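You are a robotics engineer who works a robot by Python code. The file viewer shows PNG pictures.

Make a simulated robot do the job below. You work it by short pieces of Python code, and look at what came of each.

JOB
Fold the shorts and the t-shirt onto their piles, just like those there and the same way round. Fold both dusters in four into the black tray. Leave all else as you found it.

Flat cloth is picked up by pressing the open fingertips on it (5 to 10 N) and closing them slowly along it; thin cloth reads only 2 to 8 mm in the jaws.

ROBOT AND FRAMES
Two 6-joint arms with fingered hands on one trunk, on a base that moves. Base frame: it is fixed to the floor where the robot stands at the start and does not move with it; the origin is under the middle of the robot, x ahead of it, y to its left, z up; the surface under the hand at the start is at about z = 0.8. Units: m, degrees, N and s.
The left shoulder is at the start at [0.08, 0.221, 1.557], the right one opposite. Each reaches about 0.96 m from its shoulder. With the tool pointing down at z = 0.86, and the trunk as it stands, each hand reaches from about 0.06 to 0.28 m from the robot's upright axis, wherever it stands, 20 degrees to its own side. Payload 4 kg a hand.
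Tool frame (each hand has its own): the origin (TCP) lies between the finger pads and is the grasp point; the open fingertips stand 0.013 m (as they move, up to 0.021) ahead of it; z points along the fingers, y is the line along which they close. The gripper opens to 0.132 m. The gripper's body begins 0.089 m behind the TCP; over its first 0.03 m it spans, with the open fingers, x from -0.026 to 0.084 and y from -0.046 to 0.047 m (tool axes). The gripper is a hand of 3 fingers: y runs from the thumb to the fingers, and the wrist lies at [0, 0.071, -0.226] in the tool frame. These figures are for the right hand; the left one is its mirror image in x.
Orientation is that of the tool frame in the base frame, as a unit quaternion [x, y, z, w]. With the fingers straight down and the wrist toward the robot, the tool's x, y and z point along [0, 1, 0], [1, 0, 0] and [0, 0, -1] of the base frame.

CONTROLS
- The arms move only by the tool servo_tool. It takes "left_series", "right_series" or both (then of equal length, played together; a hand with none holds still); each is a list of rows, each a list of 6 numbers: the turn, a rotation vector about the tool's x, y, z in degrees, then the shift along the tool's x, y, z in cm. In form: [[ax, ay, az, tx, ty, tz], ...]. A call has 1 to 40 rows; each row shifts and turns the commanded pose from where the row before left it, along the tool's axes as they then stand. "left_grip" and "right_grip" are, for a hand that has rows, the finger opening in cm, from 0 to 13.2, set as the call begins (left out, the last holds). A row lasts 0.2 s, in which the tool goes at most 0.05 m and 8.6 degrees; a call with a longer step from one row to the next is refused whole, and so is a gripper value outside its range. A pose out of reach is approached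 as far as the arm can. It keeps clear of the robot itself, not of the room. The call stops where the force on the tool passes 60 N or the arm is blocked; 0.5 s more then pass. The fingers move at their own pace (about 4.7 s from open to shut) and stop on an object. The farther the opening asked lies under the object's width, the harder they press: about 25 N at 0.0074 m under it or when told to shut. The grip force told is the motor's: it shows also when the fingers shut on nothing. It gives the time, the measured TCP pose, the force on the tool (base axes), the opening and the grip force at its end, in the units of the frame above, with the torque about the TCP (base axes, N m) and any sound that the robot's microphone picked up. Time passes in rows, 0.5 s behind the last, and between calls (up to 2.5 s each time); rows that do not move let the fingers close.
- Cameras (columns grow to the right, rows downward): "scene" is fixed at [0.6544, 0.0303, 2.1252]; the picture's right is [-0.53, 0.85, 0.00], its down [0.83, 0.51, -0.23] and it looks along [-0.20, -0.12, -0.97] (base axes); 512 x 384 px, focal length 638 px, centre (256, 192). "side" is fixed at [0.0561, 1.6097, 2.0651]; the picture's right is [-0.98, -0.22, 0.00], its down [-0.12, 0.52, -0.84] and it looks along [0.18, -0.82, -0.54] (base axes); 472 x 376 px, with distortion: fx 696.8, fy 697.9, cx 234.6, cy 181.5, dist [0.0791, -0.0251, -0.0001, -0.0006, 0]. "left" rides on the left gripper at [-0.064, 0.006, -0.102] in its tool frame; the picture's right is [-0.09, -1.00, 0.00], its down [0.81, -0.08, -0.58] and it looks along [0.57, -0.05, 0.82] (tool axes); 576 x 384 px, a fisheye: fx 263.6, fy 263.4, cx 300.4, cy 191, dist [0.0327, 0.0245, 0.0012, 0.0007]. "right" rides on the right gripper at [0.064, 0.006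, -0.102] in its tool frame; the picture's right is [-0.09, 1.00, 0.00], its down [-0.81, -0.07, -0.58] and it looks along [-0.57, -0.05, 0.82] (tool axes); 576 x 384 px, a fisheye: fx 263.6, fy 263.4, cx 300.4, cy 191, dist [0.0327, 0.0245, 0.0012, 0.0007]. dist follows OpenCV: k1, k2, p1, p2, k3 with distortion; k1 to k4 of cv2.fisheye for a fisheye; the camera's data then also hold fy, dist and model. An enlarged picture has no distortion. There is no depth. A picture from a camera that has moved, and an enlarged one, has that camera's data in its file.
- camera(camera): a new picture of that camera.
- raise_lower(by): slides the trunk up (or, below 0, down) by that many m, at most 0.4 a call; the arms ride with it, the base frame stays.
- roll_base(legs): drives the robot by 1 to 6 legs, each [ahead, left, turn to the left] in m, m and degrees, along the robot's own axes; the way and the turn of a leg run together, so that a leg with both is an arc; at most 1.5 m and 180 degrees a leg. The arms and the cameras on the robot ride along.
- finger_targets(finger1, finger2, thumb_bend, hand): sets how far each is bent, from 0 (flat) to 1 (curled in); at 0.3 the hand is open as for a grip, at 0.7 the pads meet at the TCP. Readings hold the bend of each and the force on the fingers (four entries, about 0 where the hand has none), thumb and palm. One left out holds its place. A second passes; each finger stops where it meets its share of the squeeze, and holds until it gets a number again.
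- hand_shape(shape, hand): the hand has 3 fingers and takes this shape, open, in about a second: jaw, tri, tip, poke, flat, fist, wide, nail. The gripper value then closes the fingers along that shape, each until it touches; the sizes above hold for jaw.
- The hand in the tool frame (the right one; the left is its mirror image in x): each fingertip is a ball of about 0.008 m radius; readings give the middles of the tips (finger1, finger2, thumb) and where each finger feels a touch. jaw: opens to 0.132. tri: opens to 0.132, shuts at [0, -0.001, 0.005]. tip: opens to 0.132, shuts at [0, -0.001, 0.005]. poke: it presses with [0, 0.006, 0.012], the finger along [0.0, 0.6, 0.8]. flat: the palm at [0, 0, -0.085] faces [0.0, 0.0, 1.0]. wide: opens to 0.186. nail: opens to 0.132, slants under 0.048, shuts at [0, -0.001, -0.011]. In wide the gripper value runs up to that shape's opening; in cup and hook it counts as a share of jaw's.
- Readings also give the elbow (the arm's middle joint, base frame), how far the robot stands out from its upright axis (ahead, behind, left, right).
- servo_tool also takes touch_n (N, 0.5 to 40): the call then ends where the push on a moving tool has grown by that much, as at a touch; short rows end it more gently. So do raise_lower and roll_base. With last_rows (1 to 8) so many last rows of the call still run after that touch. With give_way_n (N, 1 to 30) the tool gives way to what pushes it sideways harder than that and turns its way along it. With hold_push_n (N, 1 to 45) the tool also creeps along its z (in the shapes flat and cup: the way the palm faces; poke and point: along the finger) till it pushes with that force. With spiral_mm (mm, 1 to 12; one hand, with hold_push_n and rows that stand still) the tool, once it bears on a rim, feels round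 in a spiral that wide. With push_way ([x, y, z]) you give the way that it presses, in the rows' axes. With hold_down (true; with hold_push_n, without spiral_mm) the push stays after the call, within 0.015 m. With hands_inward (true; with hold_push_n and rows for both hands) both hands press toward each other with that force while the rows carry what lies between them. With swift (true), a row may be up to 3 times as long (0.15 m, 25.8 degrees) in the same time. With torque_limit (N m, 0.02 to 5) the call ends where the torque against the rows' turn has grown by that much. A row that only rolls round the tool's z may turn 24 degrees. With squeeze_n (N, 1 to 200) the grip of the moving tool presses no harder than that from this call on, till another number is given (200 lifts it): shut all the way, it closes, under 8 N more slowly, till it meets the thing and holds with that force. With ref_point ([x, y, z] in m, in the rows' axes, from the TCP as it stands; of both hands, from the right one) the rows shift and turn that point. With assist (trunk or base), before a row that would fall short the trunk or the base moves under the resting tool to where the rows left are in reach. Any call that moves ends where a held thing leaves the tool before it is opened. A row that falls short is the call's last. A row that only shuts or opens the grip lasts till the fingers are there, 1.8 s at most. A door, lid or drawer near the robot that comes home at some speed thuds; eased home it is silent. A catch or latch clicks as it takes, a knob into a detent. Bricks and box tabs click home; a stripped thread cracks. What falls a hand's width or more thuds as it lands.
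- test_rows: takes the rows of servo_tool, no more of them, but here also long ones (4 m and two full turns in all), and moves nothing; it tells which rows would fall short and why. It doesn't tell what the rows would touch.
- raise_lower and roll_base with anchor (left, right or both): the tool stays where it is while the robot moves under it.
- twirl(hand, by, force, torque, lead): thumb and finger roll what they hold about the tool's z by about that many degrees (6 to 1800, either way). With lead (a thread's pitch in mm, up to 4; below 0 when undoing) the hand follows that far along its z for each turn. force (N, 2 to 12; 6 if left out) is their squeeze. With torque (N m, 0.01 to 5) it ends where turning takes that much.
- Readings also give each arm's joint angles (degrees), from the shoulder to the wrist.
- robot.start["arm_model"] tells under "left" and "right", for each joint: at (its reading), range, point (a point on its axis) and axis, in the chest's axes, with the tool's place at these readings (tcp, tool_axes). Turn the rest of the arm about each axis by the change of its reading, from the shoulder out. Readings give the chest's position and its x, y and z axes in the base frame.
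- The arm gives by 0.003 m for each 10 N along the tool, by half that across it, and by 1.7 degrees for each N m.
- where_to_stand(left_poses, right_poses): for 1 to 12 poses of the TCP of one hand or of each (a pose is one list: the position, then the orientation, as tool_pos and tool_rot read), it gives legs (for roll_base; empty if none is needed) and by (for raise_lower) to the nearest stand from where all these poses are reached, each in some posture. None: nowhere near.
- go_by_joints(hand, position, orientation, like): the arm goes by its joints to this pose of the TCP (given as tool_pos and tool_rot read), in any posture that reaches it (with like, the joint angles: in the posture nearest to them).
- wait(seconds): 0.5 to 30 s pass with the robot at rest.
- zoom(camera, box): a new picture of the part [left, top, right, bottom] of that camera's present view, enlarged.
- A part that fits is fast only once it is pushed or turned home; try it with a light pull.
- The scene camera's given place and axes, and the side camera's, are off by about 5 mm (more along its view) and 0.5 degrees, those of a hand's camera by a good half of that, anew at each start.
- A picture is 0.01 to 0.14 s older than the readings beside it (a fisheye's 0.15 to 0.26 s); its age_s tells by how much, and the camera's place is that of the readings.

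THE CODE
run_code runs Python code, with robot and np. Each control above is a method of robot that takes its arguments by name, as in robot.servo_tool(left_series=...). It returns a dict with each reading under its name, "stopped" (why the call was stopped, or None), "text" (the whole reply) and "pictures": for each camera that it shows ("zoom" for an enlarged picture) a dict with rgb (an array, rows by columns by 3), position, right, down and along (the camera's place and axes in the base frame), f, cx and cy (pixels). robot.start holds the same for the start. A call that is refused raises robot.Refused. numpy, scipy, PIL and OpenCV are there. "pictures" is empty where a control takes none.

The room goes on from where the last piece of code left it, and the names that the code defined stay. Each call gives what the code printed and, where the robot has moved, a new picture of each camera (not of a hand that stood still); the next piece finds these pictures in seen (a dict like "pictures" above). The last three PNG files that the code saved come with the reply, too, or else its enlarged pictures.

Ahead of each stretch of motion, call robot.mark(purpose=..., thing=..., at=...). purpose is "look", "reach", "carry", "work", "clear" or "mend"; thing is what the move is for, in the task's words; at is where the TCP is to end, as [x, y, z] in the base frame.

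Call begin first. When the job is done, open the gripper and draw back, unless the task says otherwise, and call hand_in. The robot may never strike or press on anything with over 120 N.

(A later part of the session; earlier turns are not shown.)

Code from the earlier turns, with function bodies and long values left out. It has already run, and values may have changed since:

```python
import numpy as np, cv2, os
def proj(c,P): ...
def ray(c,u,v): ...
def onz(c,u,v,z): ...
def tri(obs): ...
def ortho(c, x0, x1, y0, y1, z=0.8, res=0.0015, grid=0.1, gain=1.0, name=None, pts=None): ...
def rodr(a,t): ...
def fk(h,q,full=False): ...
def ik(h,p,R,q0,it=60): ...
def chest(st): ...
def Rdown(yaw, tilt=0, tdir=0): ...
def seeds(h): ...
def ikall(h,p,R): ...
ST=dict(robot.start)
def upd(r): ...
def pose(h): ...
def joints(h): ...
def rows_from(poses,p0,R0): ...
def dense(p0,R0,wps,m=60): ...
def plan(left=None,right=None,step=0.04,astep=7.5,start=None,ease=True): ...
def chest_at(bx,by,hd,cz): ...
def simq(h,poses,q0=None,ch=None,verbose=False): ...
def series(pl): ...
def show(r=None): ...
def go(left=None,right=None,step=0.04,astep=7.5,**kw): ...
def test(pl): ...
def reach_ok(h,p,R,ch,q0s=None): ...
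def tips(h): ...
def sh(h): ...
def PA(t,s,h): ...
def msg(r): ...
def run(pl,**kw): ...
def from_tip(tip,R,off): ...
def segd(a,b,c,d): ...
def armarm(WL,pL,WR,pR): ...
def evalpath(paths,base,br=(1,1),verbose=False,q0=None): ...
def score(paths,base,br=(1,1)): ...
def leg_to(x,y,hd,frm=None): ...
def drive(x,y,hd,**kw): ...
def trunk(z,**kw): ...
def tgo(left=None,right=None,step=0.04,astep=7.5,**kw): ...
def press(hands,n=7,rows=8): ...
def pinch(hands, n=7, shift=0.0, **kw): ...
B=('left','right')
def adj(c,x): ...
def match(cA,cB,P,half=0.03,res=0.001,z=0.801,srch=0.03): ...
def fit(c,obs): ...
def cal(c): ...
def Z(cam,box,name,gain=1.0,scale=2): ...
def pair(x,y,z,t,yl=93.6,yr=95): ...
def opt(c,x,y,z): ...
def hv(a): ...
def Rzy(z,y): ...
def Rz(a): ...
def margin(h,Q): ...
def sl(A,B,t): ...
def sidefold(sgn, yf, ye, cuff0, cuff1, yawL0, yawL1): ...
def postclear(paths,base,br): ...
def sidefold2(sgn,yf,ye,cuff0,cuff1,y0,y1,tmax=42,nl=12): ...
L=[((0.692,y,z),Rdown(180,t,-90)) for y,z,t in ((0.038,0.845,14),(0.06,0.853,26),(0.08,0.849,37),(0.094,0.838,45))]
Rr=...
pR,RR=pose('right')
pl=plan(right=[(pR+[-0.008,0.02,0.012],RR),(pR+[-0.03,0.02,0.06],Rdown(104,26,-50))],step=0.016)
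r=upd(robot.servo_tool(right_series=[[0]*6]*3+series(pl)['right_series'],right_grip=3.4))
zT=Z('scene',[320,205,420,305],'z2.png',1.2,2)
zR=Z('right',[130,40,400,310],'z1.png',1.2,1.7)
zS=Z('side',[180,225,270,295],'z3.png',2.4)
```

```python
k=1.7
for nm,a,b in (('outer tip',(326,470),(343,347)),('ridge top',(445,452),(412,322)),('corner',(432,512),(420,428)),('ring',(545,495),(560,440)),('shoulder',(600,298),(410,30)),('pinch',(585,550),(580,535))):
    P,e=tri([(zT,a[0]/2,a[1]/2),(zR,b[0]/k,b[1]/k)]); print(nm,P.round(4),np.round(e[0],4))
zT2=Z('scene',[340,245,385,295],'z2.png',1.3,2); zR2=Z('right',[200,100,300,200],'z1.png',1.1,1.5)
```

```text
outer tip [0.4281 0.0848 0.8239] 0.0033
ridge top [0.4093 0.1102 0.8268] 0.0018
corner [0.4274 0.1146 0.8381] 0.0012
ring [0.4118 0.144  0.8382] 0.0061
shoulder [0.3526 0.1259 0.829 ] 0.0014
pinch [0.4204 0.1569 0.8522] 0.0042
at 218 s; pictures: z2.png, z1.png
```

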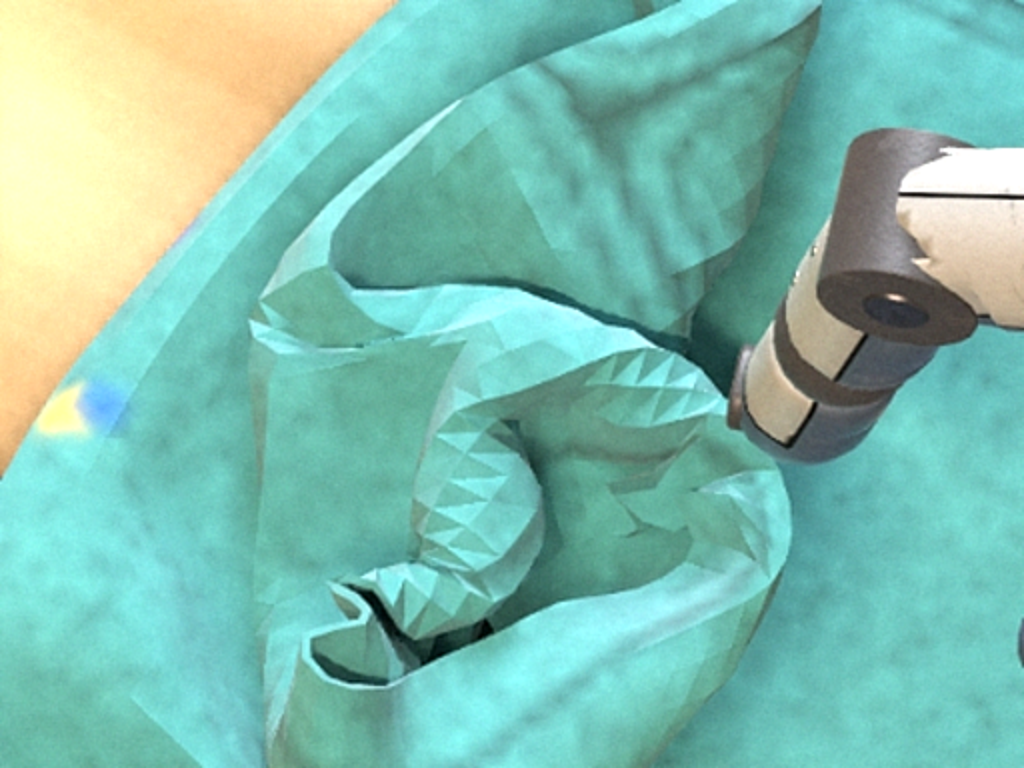

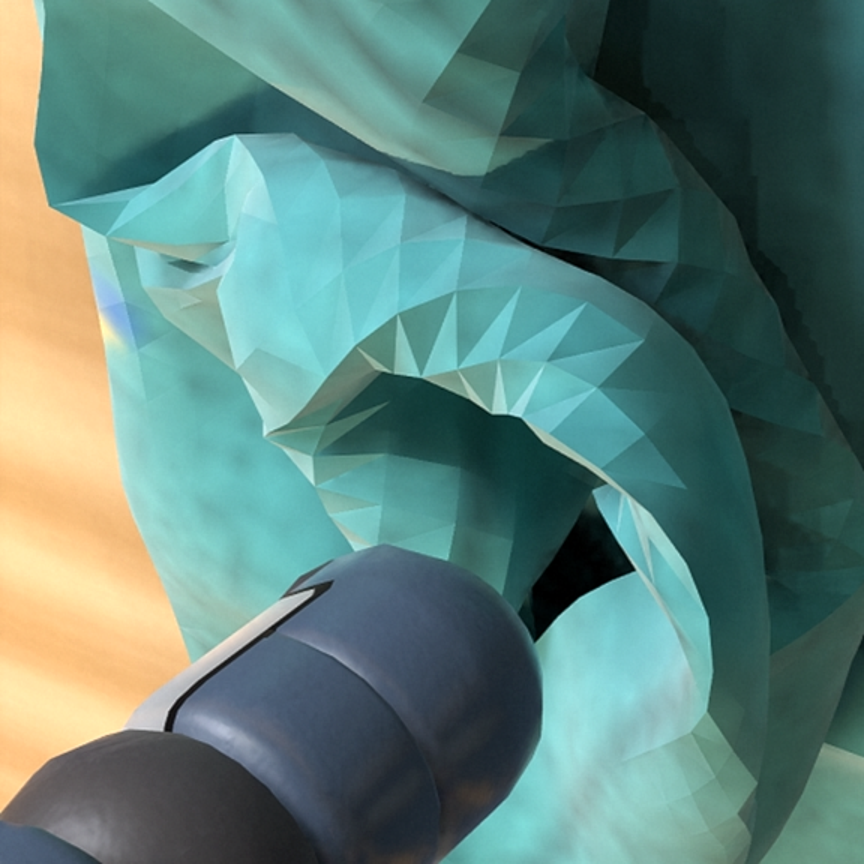

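```python
import inspect
for h in B: print(h, pose(h)[0], joints(h))
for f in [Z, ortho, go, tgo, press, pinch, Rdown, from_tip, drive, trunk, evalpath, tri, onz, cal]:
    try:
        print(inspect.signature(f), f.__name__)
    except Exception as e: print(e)
print(list(seen.keys()))
cs=Z('scene',[150,100,400,290],'a.png',1.0,2)
cd=Z('side',[60,80,330,280],'b.png',1.0,2)
```

```text
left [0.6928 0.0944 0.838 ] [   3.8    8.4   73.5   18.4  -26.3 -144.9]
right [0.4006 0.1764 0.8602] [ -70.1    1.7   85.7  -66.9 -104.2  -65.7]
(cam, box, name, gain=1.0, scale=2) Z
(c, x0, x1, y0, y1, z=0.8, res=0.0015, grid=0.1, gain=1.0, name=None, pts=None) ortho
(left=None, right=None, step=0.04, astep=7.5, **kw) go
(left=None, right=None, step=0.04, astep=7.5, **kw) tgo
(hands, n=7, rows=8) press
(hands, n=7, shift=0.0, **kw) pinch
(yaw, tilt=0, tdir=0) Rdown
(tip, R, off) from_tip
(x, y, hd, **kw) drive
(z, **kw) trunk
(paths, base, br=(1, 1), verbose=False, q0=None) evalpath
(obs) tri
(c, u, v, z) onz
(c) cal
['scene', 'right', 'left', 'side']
at 218 s; pictures: a.png, b.png
```

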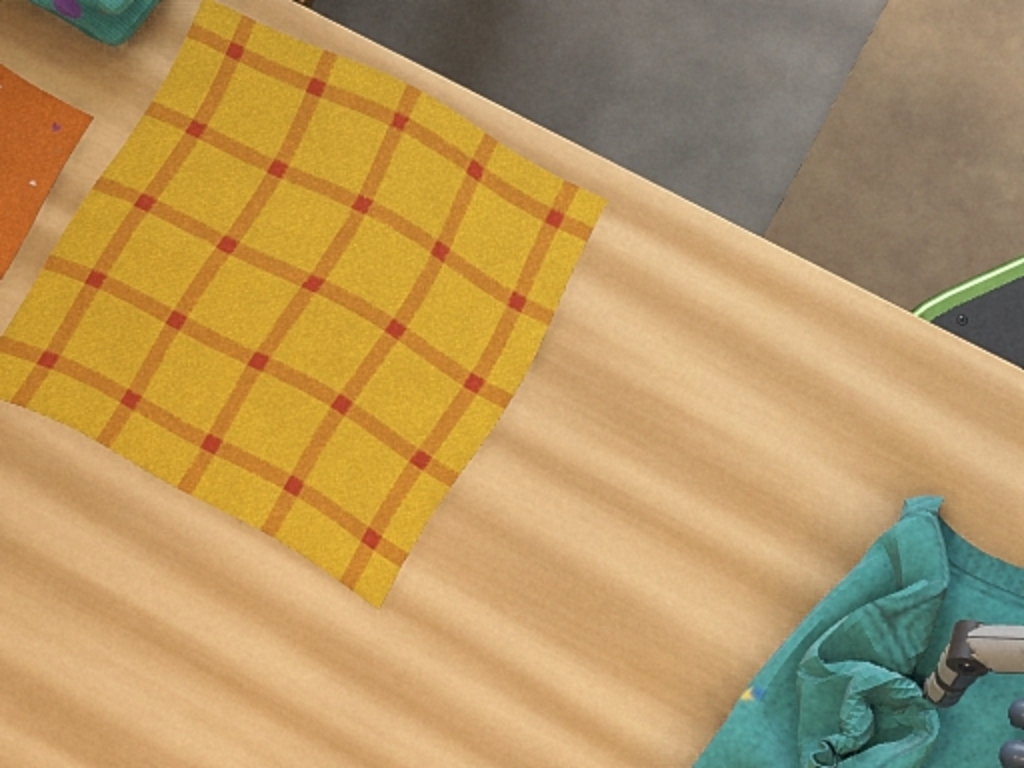

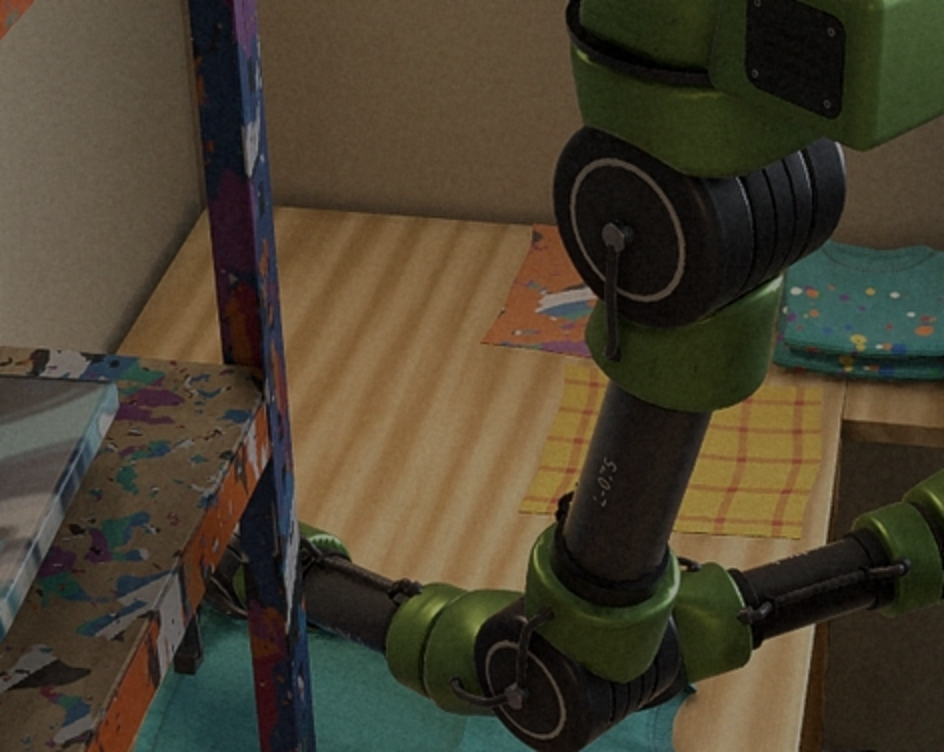

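```python
cs=Z('scene',[310,230,430,320],'a.png',1.2,2)
r=robot.camera(camera='right'); cr=r['pictures']['right']
r=robot.camera(camera='left'); cl=r['pictures']['left']
from PIL import Image
Image.fromarray(cr['rgb']).resize((1152,768),Image.LANCZOS).save('b.png')
Image.fromarray(cl['rgb']).resize((1152,768),Image.LANCZOS).save('c.png')
print(pose('right'))
print(tips('right'))
```

```text
(array([0.4006, 0.1764, 0.8602]), array([[-0.9391569 , -0.10518189,  0.32698789],
       [-0.23658426,  0.88823399, -0.39378709],
       [-0.24902248, -0.44718805, -0.85907546]]))
[array([0.38856541, 0.19348993, 0.84196533]), array([0.41032952, 0.19873447, 0.84726331]), array([0.40439693, 0.15204227, 0.86861988])]
at 218 s; pictures: a.png, b.png, c.png
```

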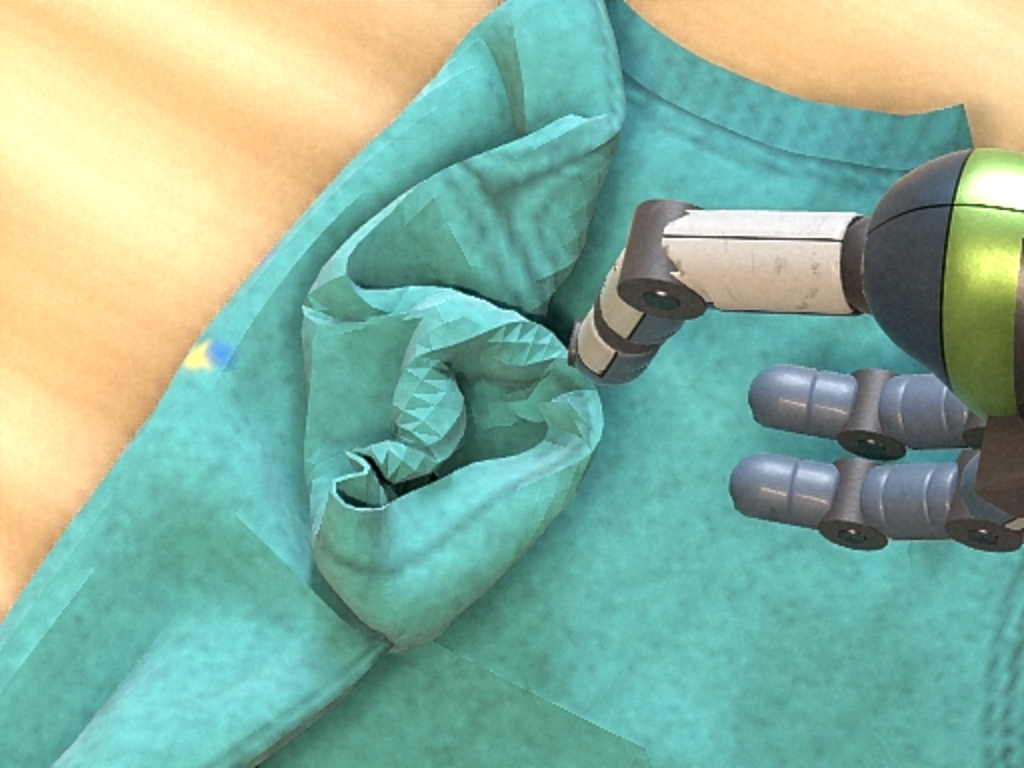

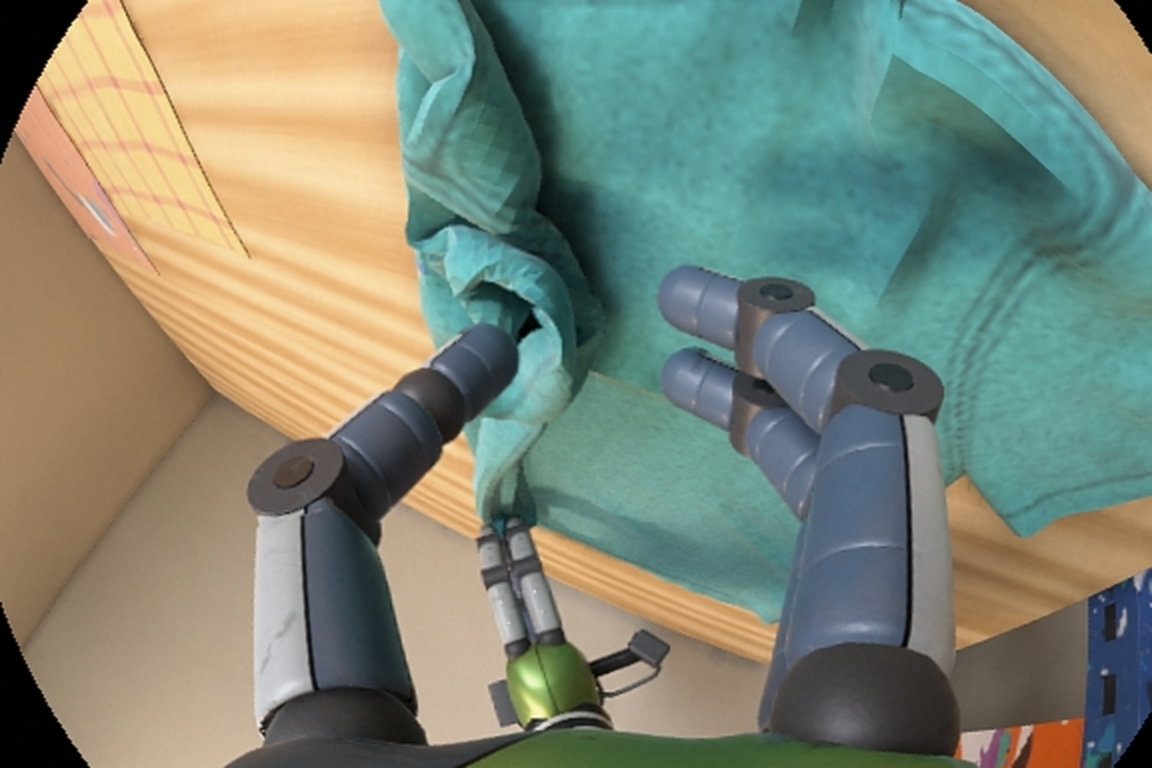

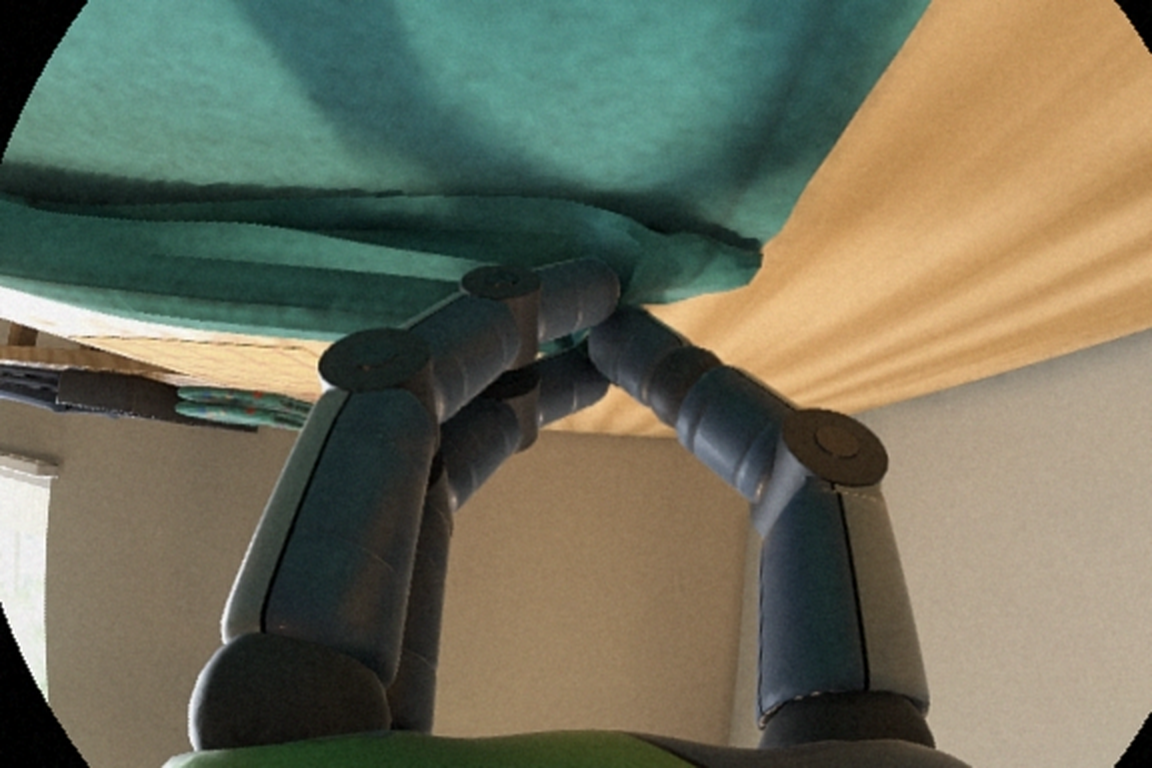

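```python
from PIL import ImageDraw
cs=Z('scene',[330,245,400,297.5],'a.png',1.2,2)
im=Image.open('a.png').convert('RGB'); d=ImageDraw.Draw(im)
F={'corner':(0.427,0.115,0.838),'ridge':(0.409,0.110,0.827),'tip':(0.428,0.085,0.824),'old':(0.42,0.157,0.85),'sh':(0.353,0.126,0.829),'arm':(0.475,0.14,0.81)}
for k,p in F.items():
    u,v=proj(cs,np.array(p)); d.ellipse([2*u-5,2*v-5,2*u+5,2*v+5],outline='red',width=2); d.text((2*u+6,2*v),k,fill='red')
im.save('a.png')
crz=Z('right',[180,60,340,240],'b.png',1.2,2)
im=Image.open('b.png').convert('RGB'); d=ImageDraw.Draw(im)
for k,p in F.items():
    u,v=proj(crz,np.array(p)); d.ellipse([2*u-5,2*v-5,2*u+5,2*v+5],outline='red',width=2); d.text((2*u+6,2*v),k,fill='red')
im.save('b.png')
```

```text
at 218 s; pictures: a.png, b.png
```

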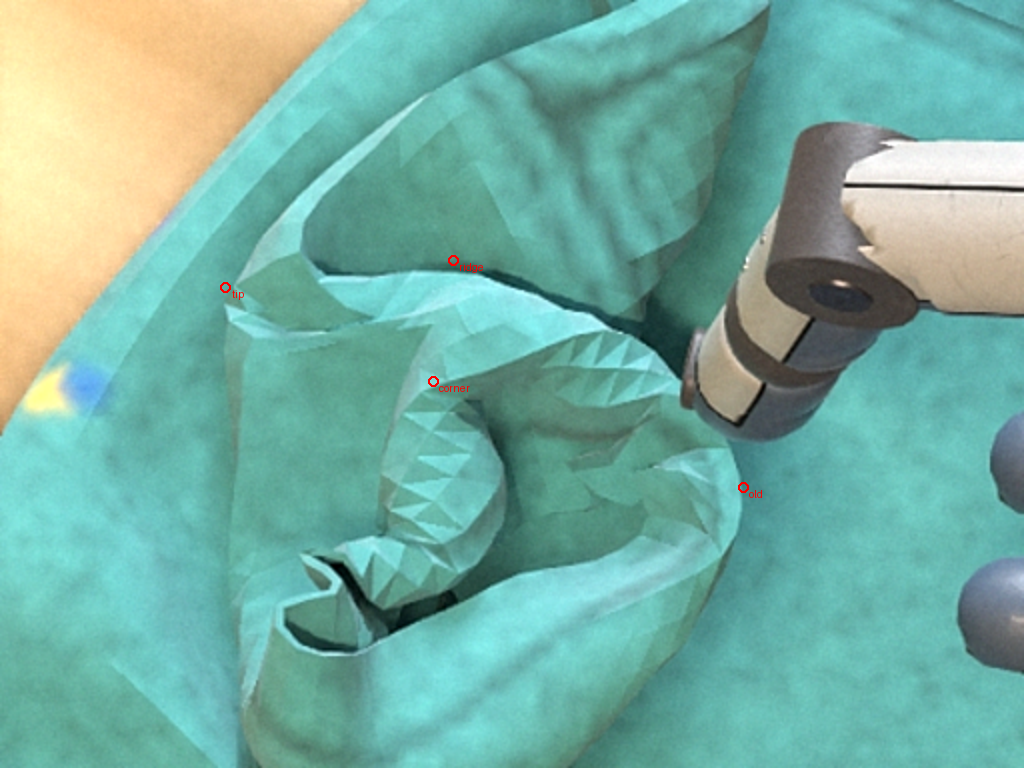

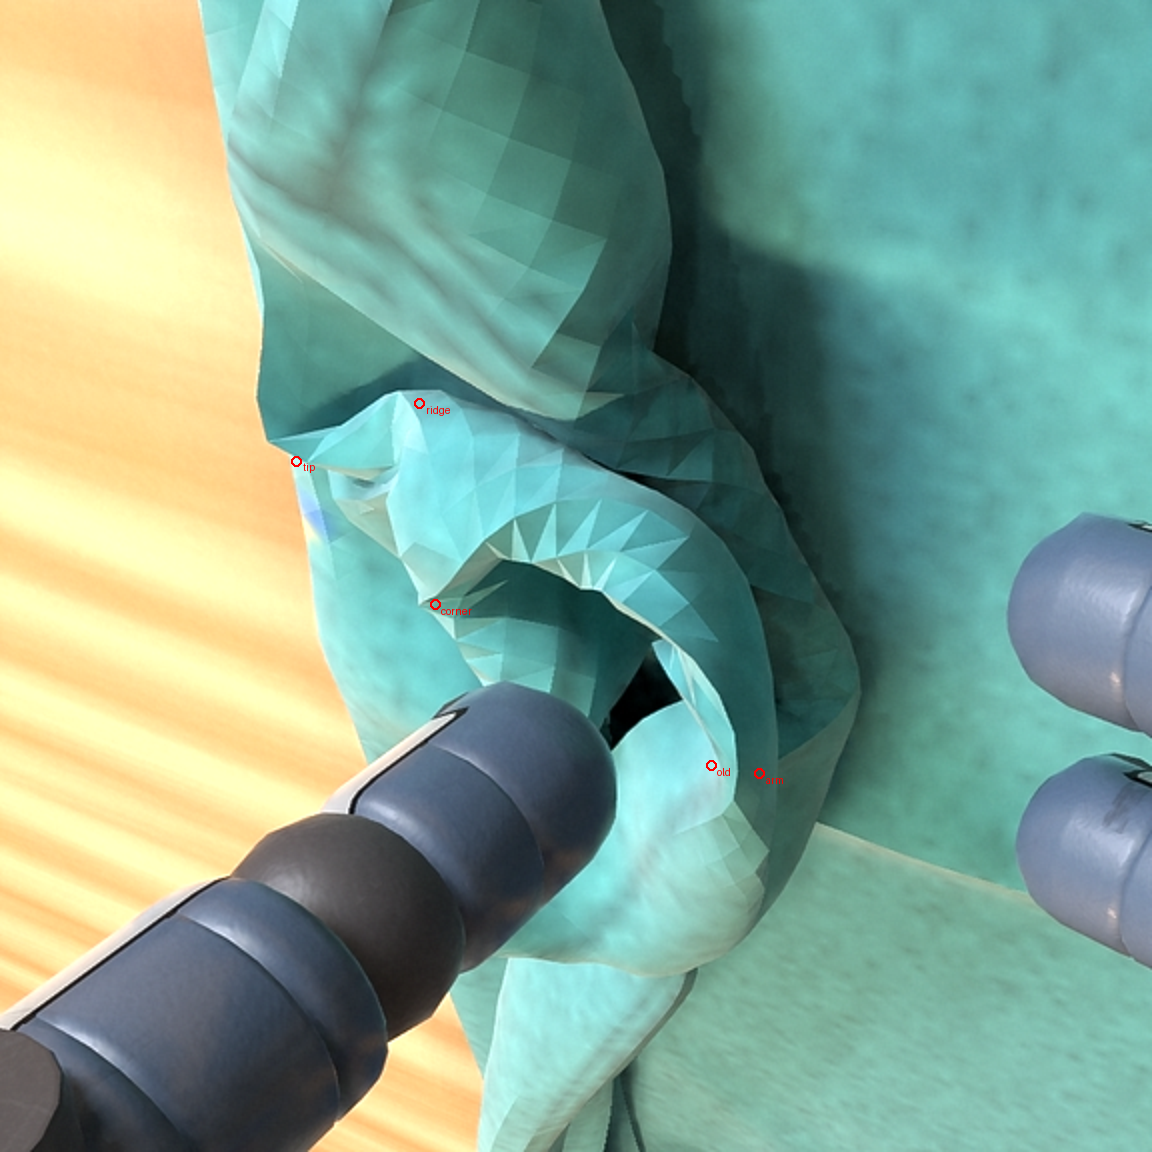

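```python
A=np.array
pre=(A([0.422,0.118,0.875]),Rdown(170,8,-30))
dn=(A([0.423,0.111,0.832]),Rdown(175,6,-30))
up=(A([0.41,0.05,0.915]),Rdown(175,10,-30))
mid=(A([0.405,0.13,0.915]),Rdown(165,20,-30))
end=(A([0.402,0.195,0.845]),Rdown(155,30,-25))
pl=plan(right=[pre,dn,up,mid,end])
test(pl)
q=simq('right',[pre,dn,up,mid,end],verbose=True)
print(ST["right joints allow a turn about the tool's z of"])
```

```text
right hand would fall short: row 14 (row 14: joint 6 at its end (1 is at the shoulder); short by 0.03 m and 1.0 degrees; another posture of the arm reaches the last pose; with assist the robot looks for a place from which the rows are in reach)
right fingertips at the last pose, as now bent (base frame): [[0.379, 0.192, 0.828], [0.39, 0.214, 0.828], [0.424, 0.185, 0.855]]
[0.422 0.118 0.875] [ -40  -10  109  -17  -54 -160] 0.0 elb [-0.02  0.11  1.08] wr [0.33 0.15 1.09]
[0.423 0.111 0.832] [ -37   -9  102  -10  -48 -169] 0.0 elb [-0.01  0.11  1.08] wr [0.33 0.13 1.05]
[0.41  0.05  0.915] [ -27  -12  117   -1  -56 -172] 0.0603 elb [-0.03  0.12  1.08] wr [0.31 0.08 1.13]
[0.405 0.13  0.915] [ -49  -17  117  -38  -52 -141] 0.0 elb [-0.06  0.09  1.08] wr [0.27 0.18 1.1 ]
[0.402 0.195 0.845] [-68 -14  99 -70 -59 -95] 0.0 elb [-0.03  0.08  1.08] wr [0.24 0.27 1.  ]
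[0.0, -100.0]
at 218 s; pictures: scene, side
```

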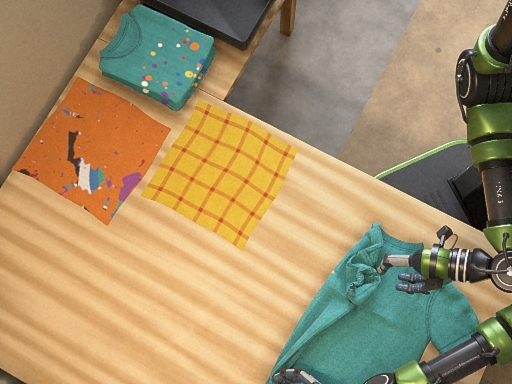

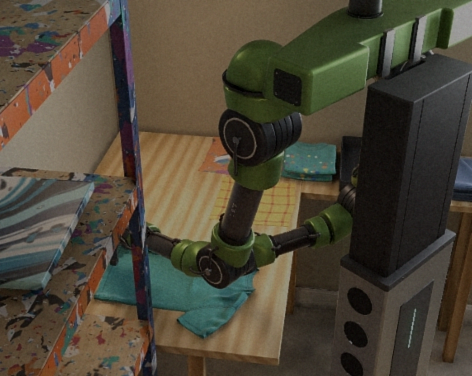

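```python
robot.mark(purpose='mend',thing='t-shirt sleeve',at=[0.423,0.108,0.828])
w1=(A([0.412,0.150,0.885]),Rdown(135,20,-40))
pre=(A([0.422,0.110,0.868]),Rdown(168,8,-30))
dn=(A([0.423,0.108,0.828]),Rdown(168,7,-30))
r=tgo(right=[w1,pre,dn],step=0.025,right_grip=3.4)
print(pose('right')[0],joints('right'),ST['right_contact_force'])
crz=Z('right',[170,80,430,300],'b.png',1.2,2)
cs=Z('scene',[310,230,430,320],'a.png',1.2,2)
```

```text
MSG: right joints allow a turn about the tool's z of: [110.0, -10.0]
[0.4221 0.1085 0.8278] [ -40.6   -8.5   99.9  -20.3  -48.4 -154.5] [-0.3, -0.1, 0.2]
at 221 s; pictures: scene, right, side, b.png, a.png
```

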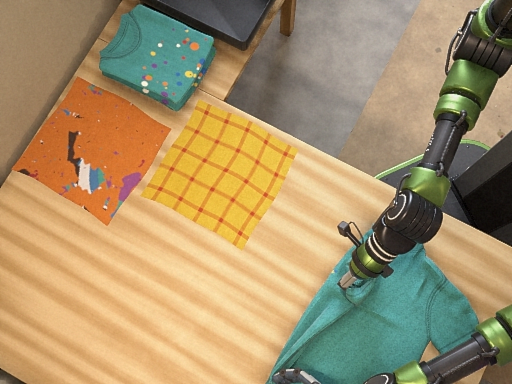

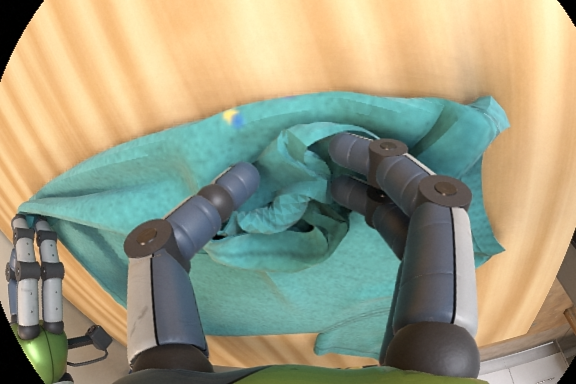

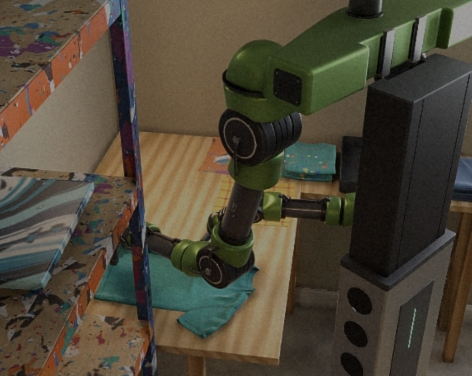

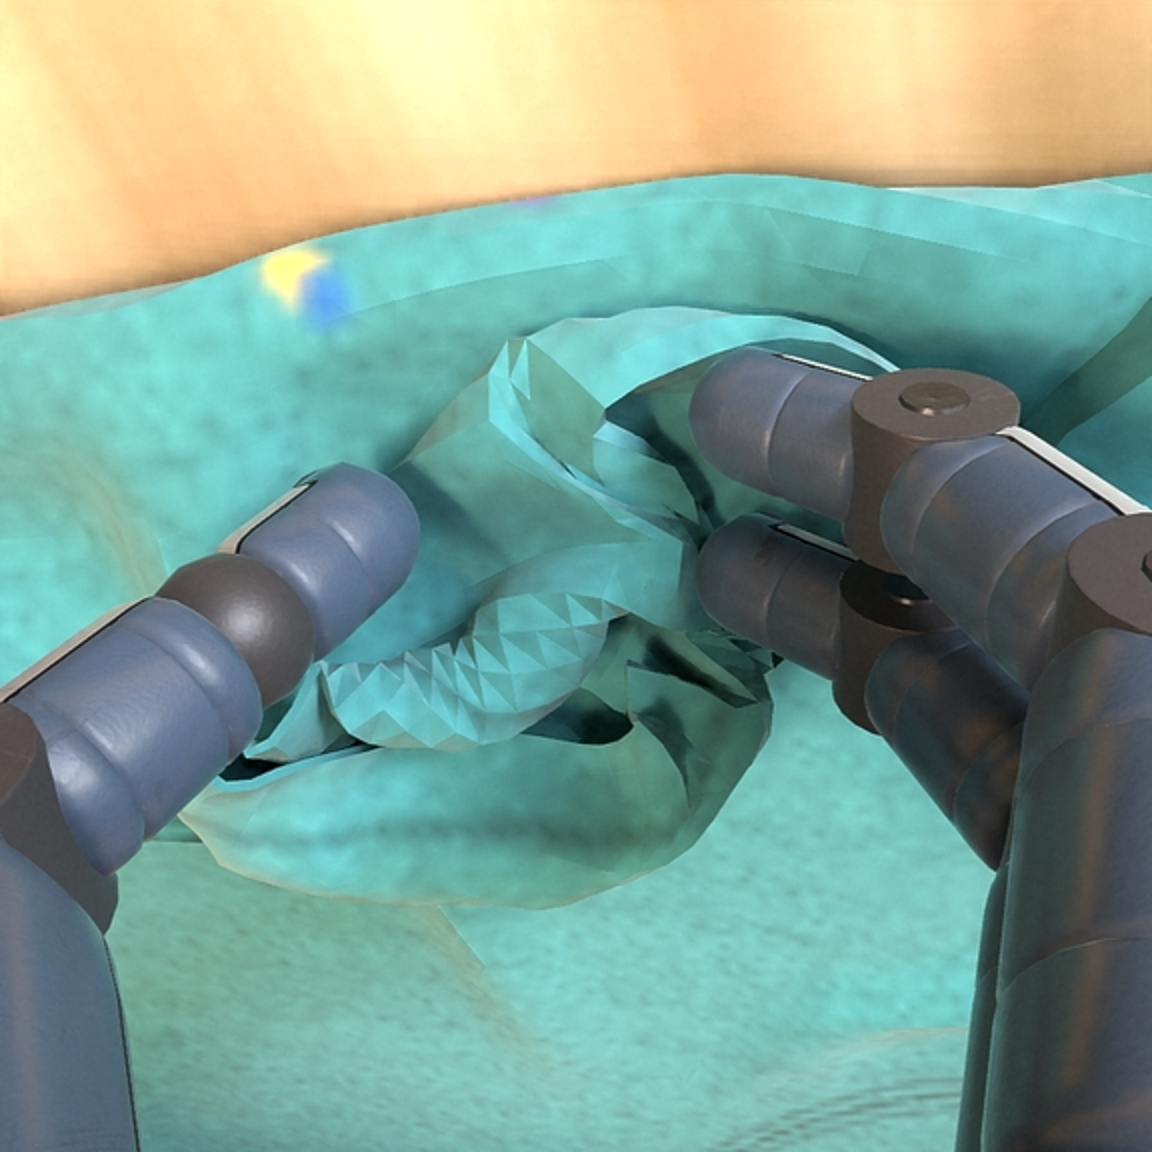

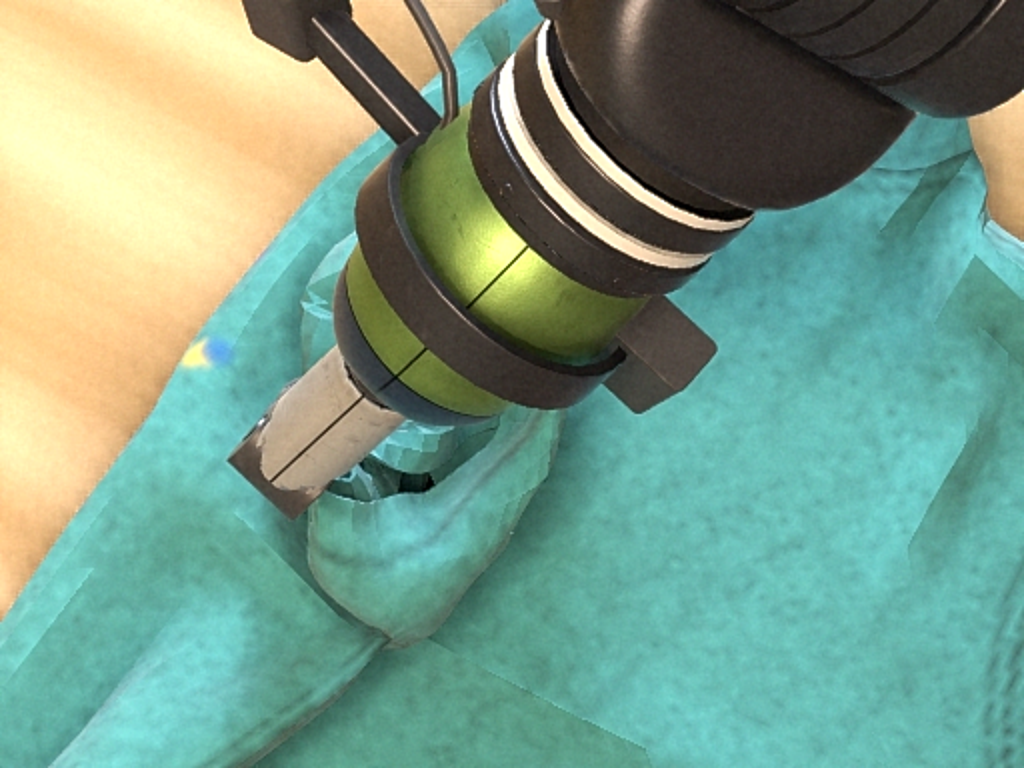

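```python
robot.mark(purpose='mend',thing='t-shirt sleeve',at=[0.405,0.06,0.915])
r=robot.servo_tool(right_series=[[0]*6]*8,right_grip=0); upd(r); msg(r)
print(ST['right_gripper_width'],ST['right_grasp_force'],ST['right_finger forces'])
r=tgo(right=[(A([0.420,0.10,0.87]),Rdown(164,8,-30)),(A([0.405,0.06,0.915]),Rdown(158,12,-30))],step=0.02)
print(pose('right')[0],joints('right'),ST['right_contact_force'],ST['right_gripper_width'])
crz=Z('right',[140,60,460,330],'b.png',1.2,2)
cs=Z('scene',[290,210,450,330],'a.png',1.2,2)
```

```text
MSG: right joints allow a turn about the tool's z of: [110.0, -10.0]
0.0 24.9 [0.0, 0.0, 0.0, 0.0, 0.0, 0.0]
MSG: right joints allow a turn about the tool's z of: [90.0, -10.0]
[0.4056 0.0597 0.9152] [ -35.9  -12.8  116.9  -23.9  -57.5 -152. ] [0.0, 0.2, -0.7] 0.0
at 227 s; pictures: scene, right, side, b.png, a.png
```

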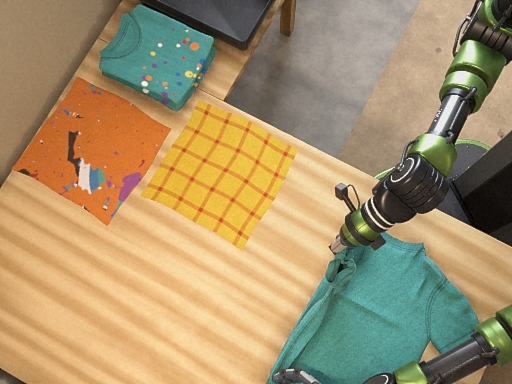

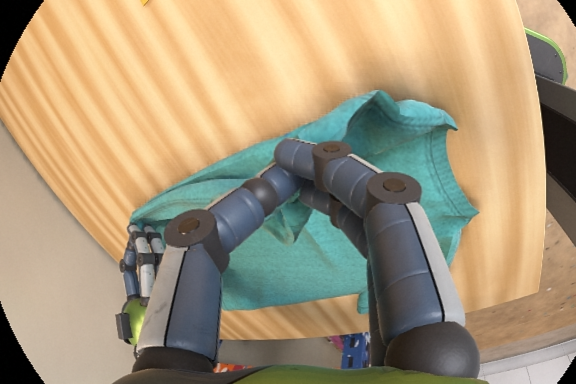

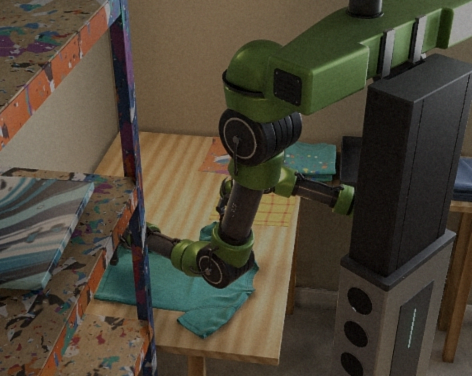

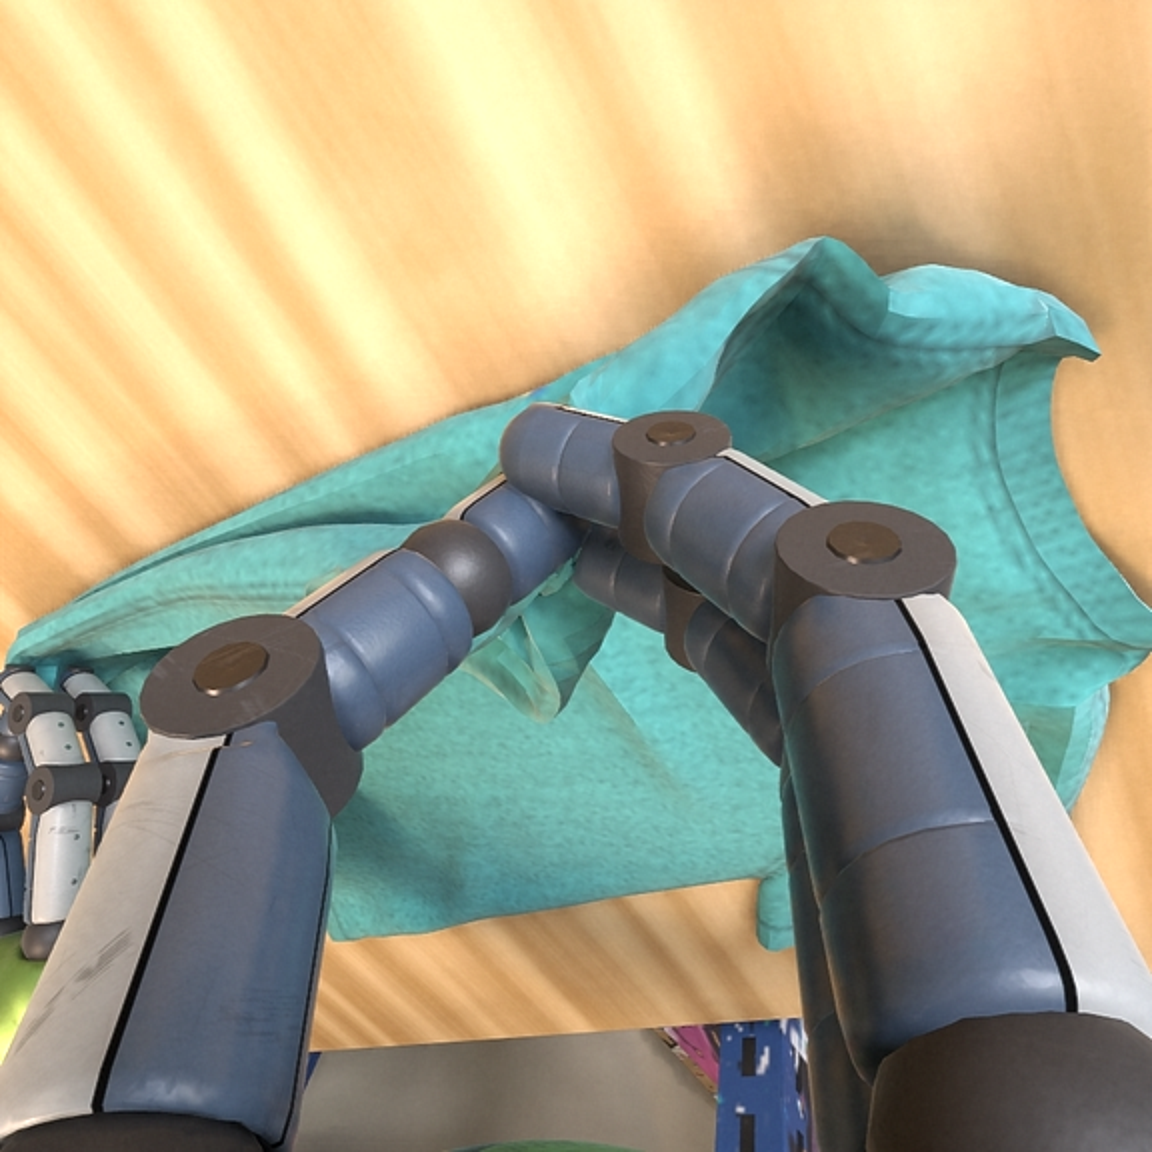

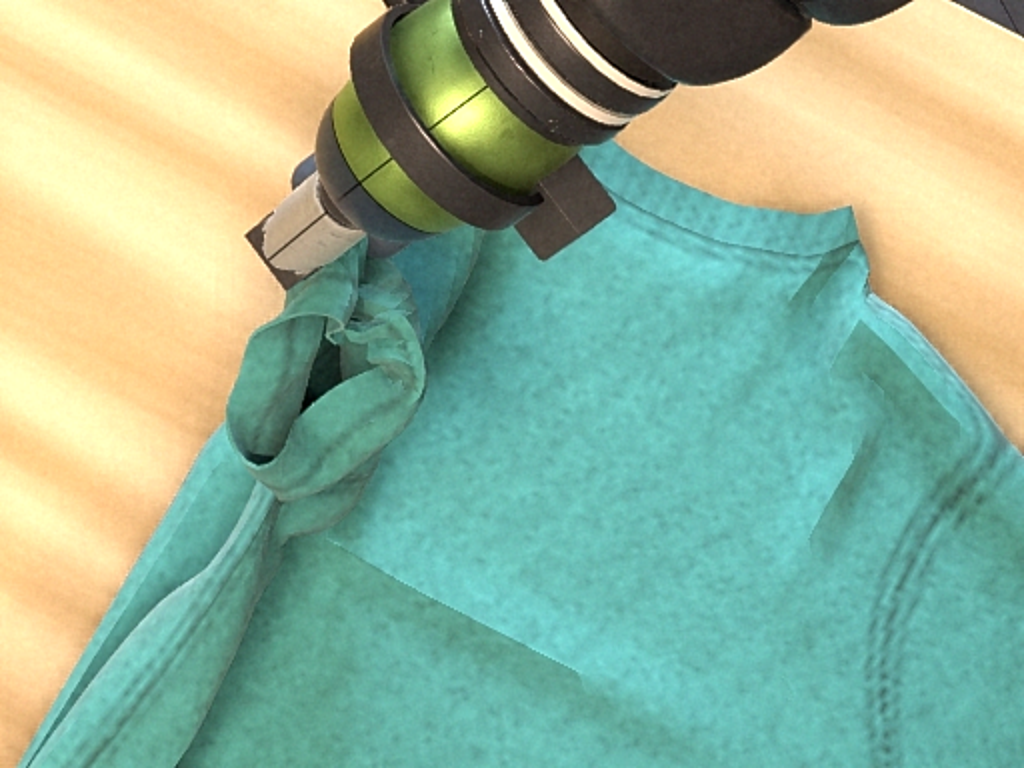

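```python
print('neck',onz(crz,1095/2,350/2,0.812), 'neck2',onz(crz,1150/2,640/2,0.808))
for z in (0.83,0.85,0.87): print('sh',z,onz(crz,822/2,240/2,z), onz(crz,885/2,325/2,z), onz(crz,940/2,265/2,z))
for uv in [(500,405),(300,490),(100,590)]: print(onz(crz,uv[0]/2,uv[1]/2,0.808))
cd=Z('side',[170,190,270,270],'c.png',1.8,2)
```

```text
neck [0.31202236 0.10838439 0.812     ] neck2 [0.31051598 0.20684426 0.808     ]
sh 0.83 [0.36154758 0.05368567 0.83      ] [0.35456021 0.07704347 0.83      ] [0.34087307 0.06888094 0.83      ]
sh 0.85 [0.36117467 0.04924157 0.85      ] [0.3549431  0.07007284 0.85      ] [0.34273645 0.06279322 0.85      ]
sh 0.87 [0.36080176 0.04479748 0.87      ] [0.35532598 0.06310221 0.87      ] [0.34459983 0.05670551 0.87      ]
[0.4604684  0.06441827 0.808     ]
[0.54337732 0.06397508 0.808     ]
[0.66140878 0.06904329 0.808     ]
at 227 s; pictures: c.png
```

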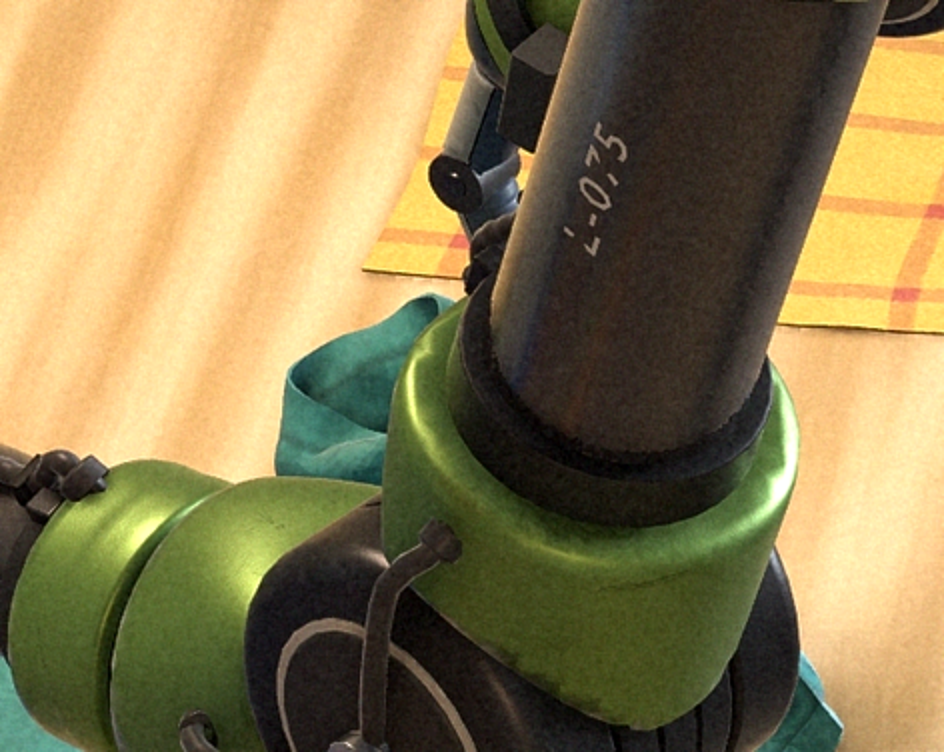

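```python
robot.mark(purpose='work',thing='t-shirt sleeve',at=[0.403,0.19,0.836])
r=tgo(right=[(A([0.402,0.115,0.922]),Rdown(157,20,-25)),(A([0.400,0.165,0.89]),Rdown(155,28,-20)),(A([0.402,0.190,0.836]),Rdown(152,35,-20))],step=0.02)
print(pose('right')[0],joints('right'),ST['right_contact_force'],ST['right_gripper_width'])
crz=Z('right',[100,20,500,350],'b.png',1.2,2)
cs=Z('scene',[290,210,450,330],'a.png',1.2,2)
```

```text
MSG: right joints allow a turn about the tool's z of: [280.0, -50.0]
[0.4016 0.1905 0.8356] [-70.3 -13.9  93.9 -78.3 -60.1 -82.3] [0.0, -0.5, -0.3] 0.0
at 230 s; pictures: scene, right, side, b.png, a.png
```

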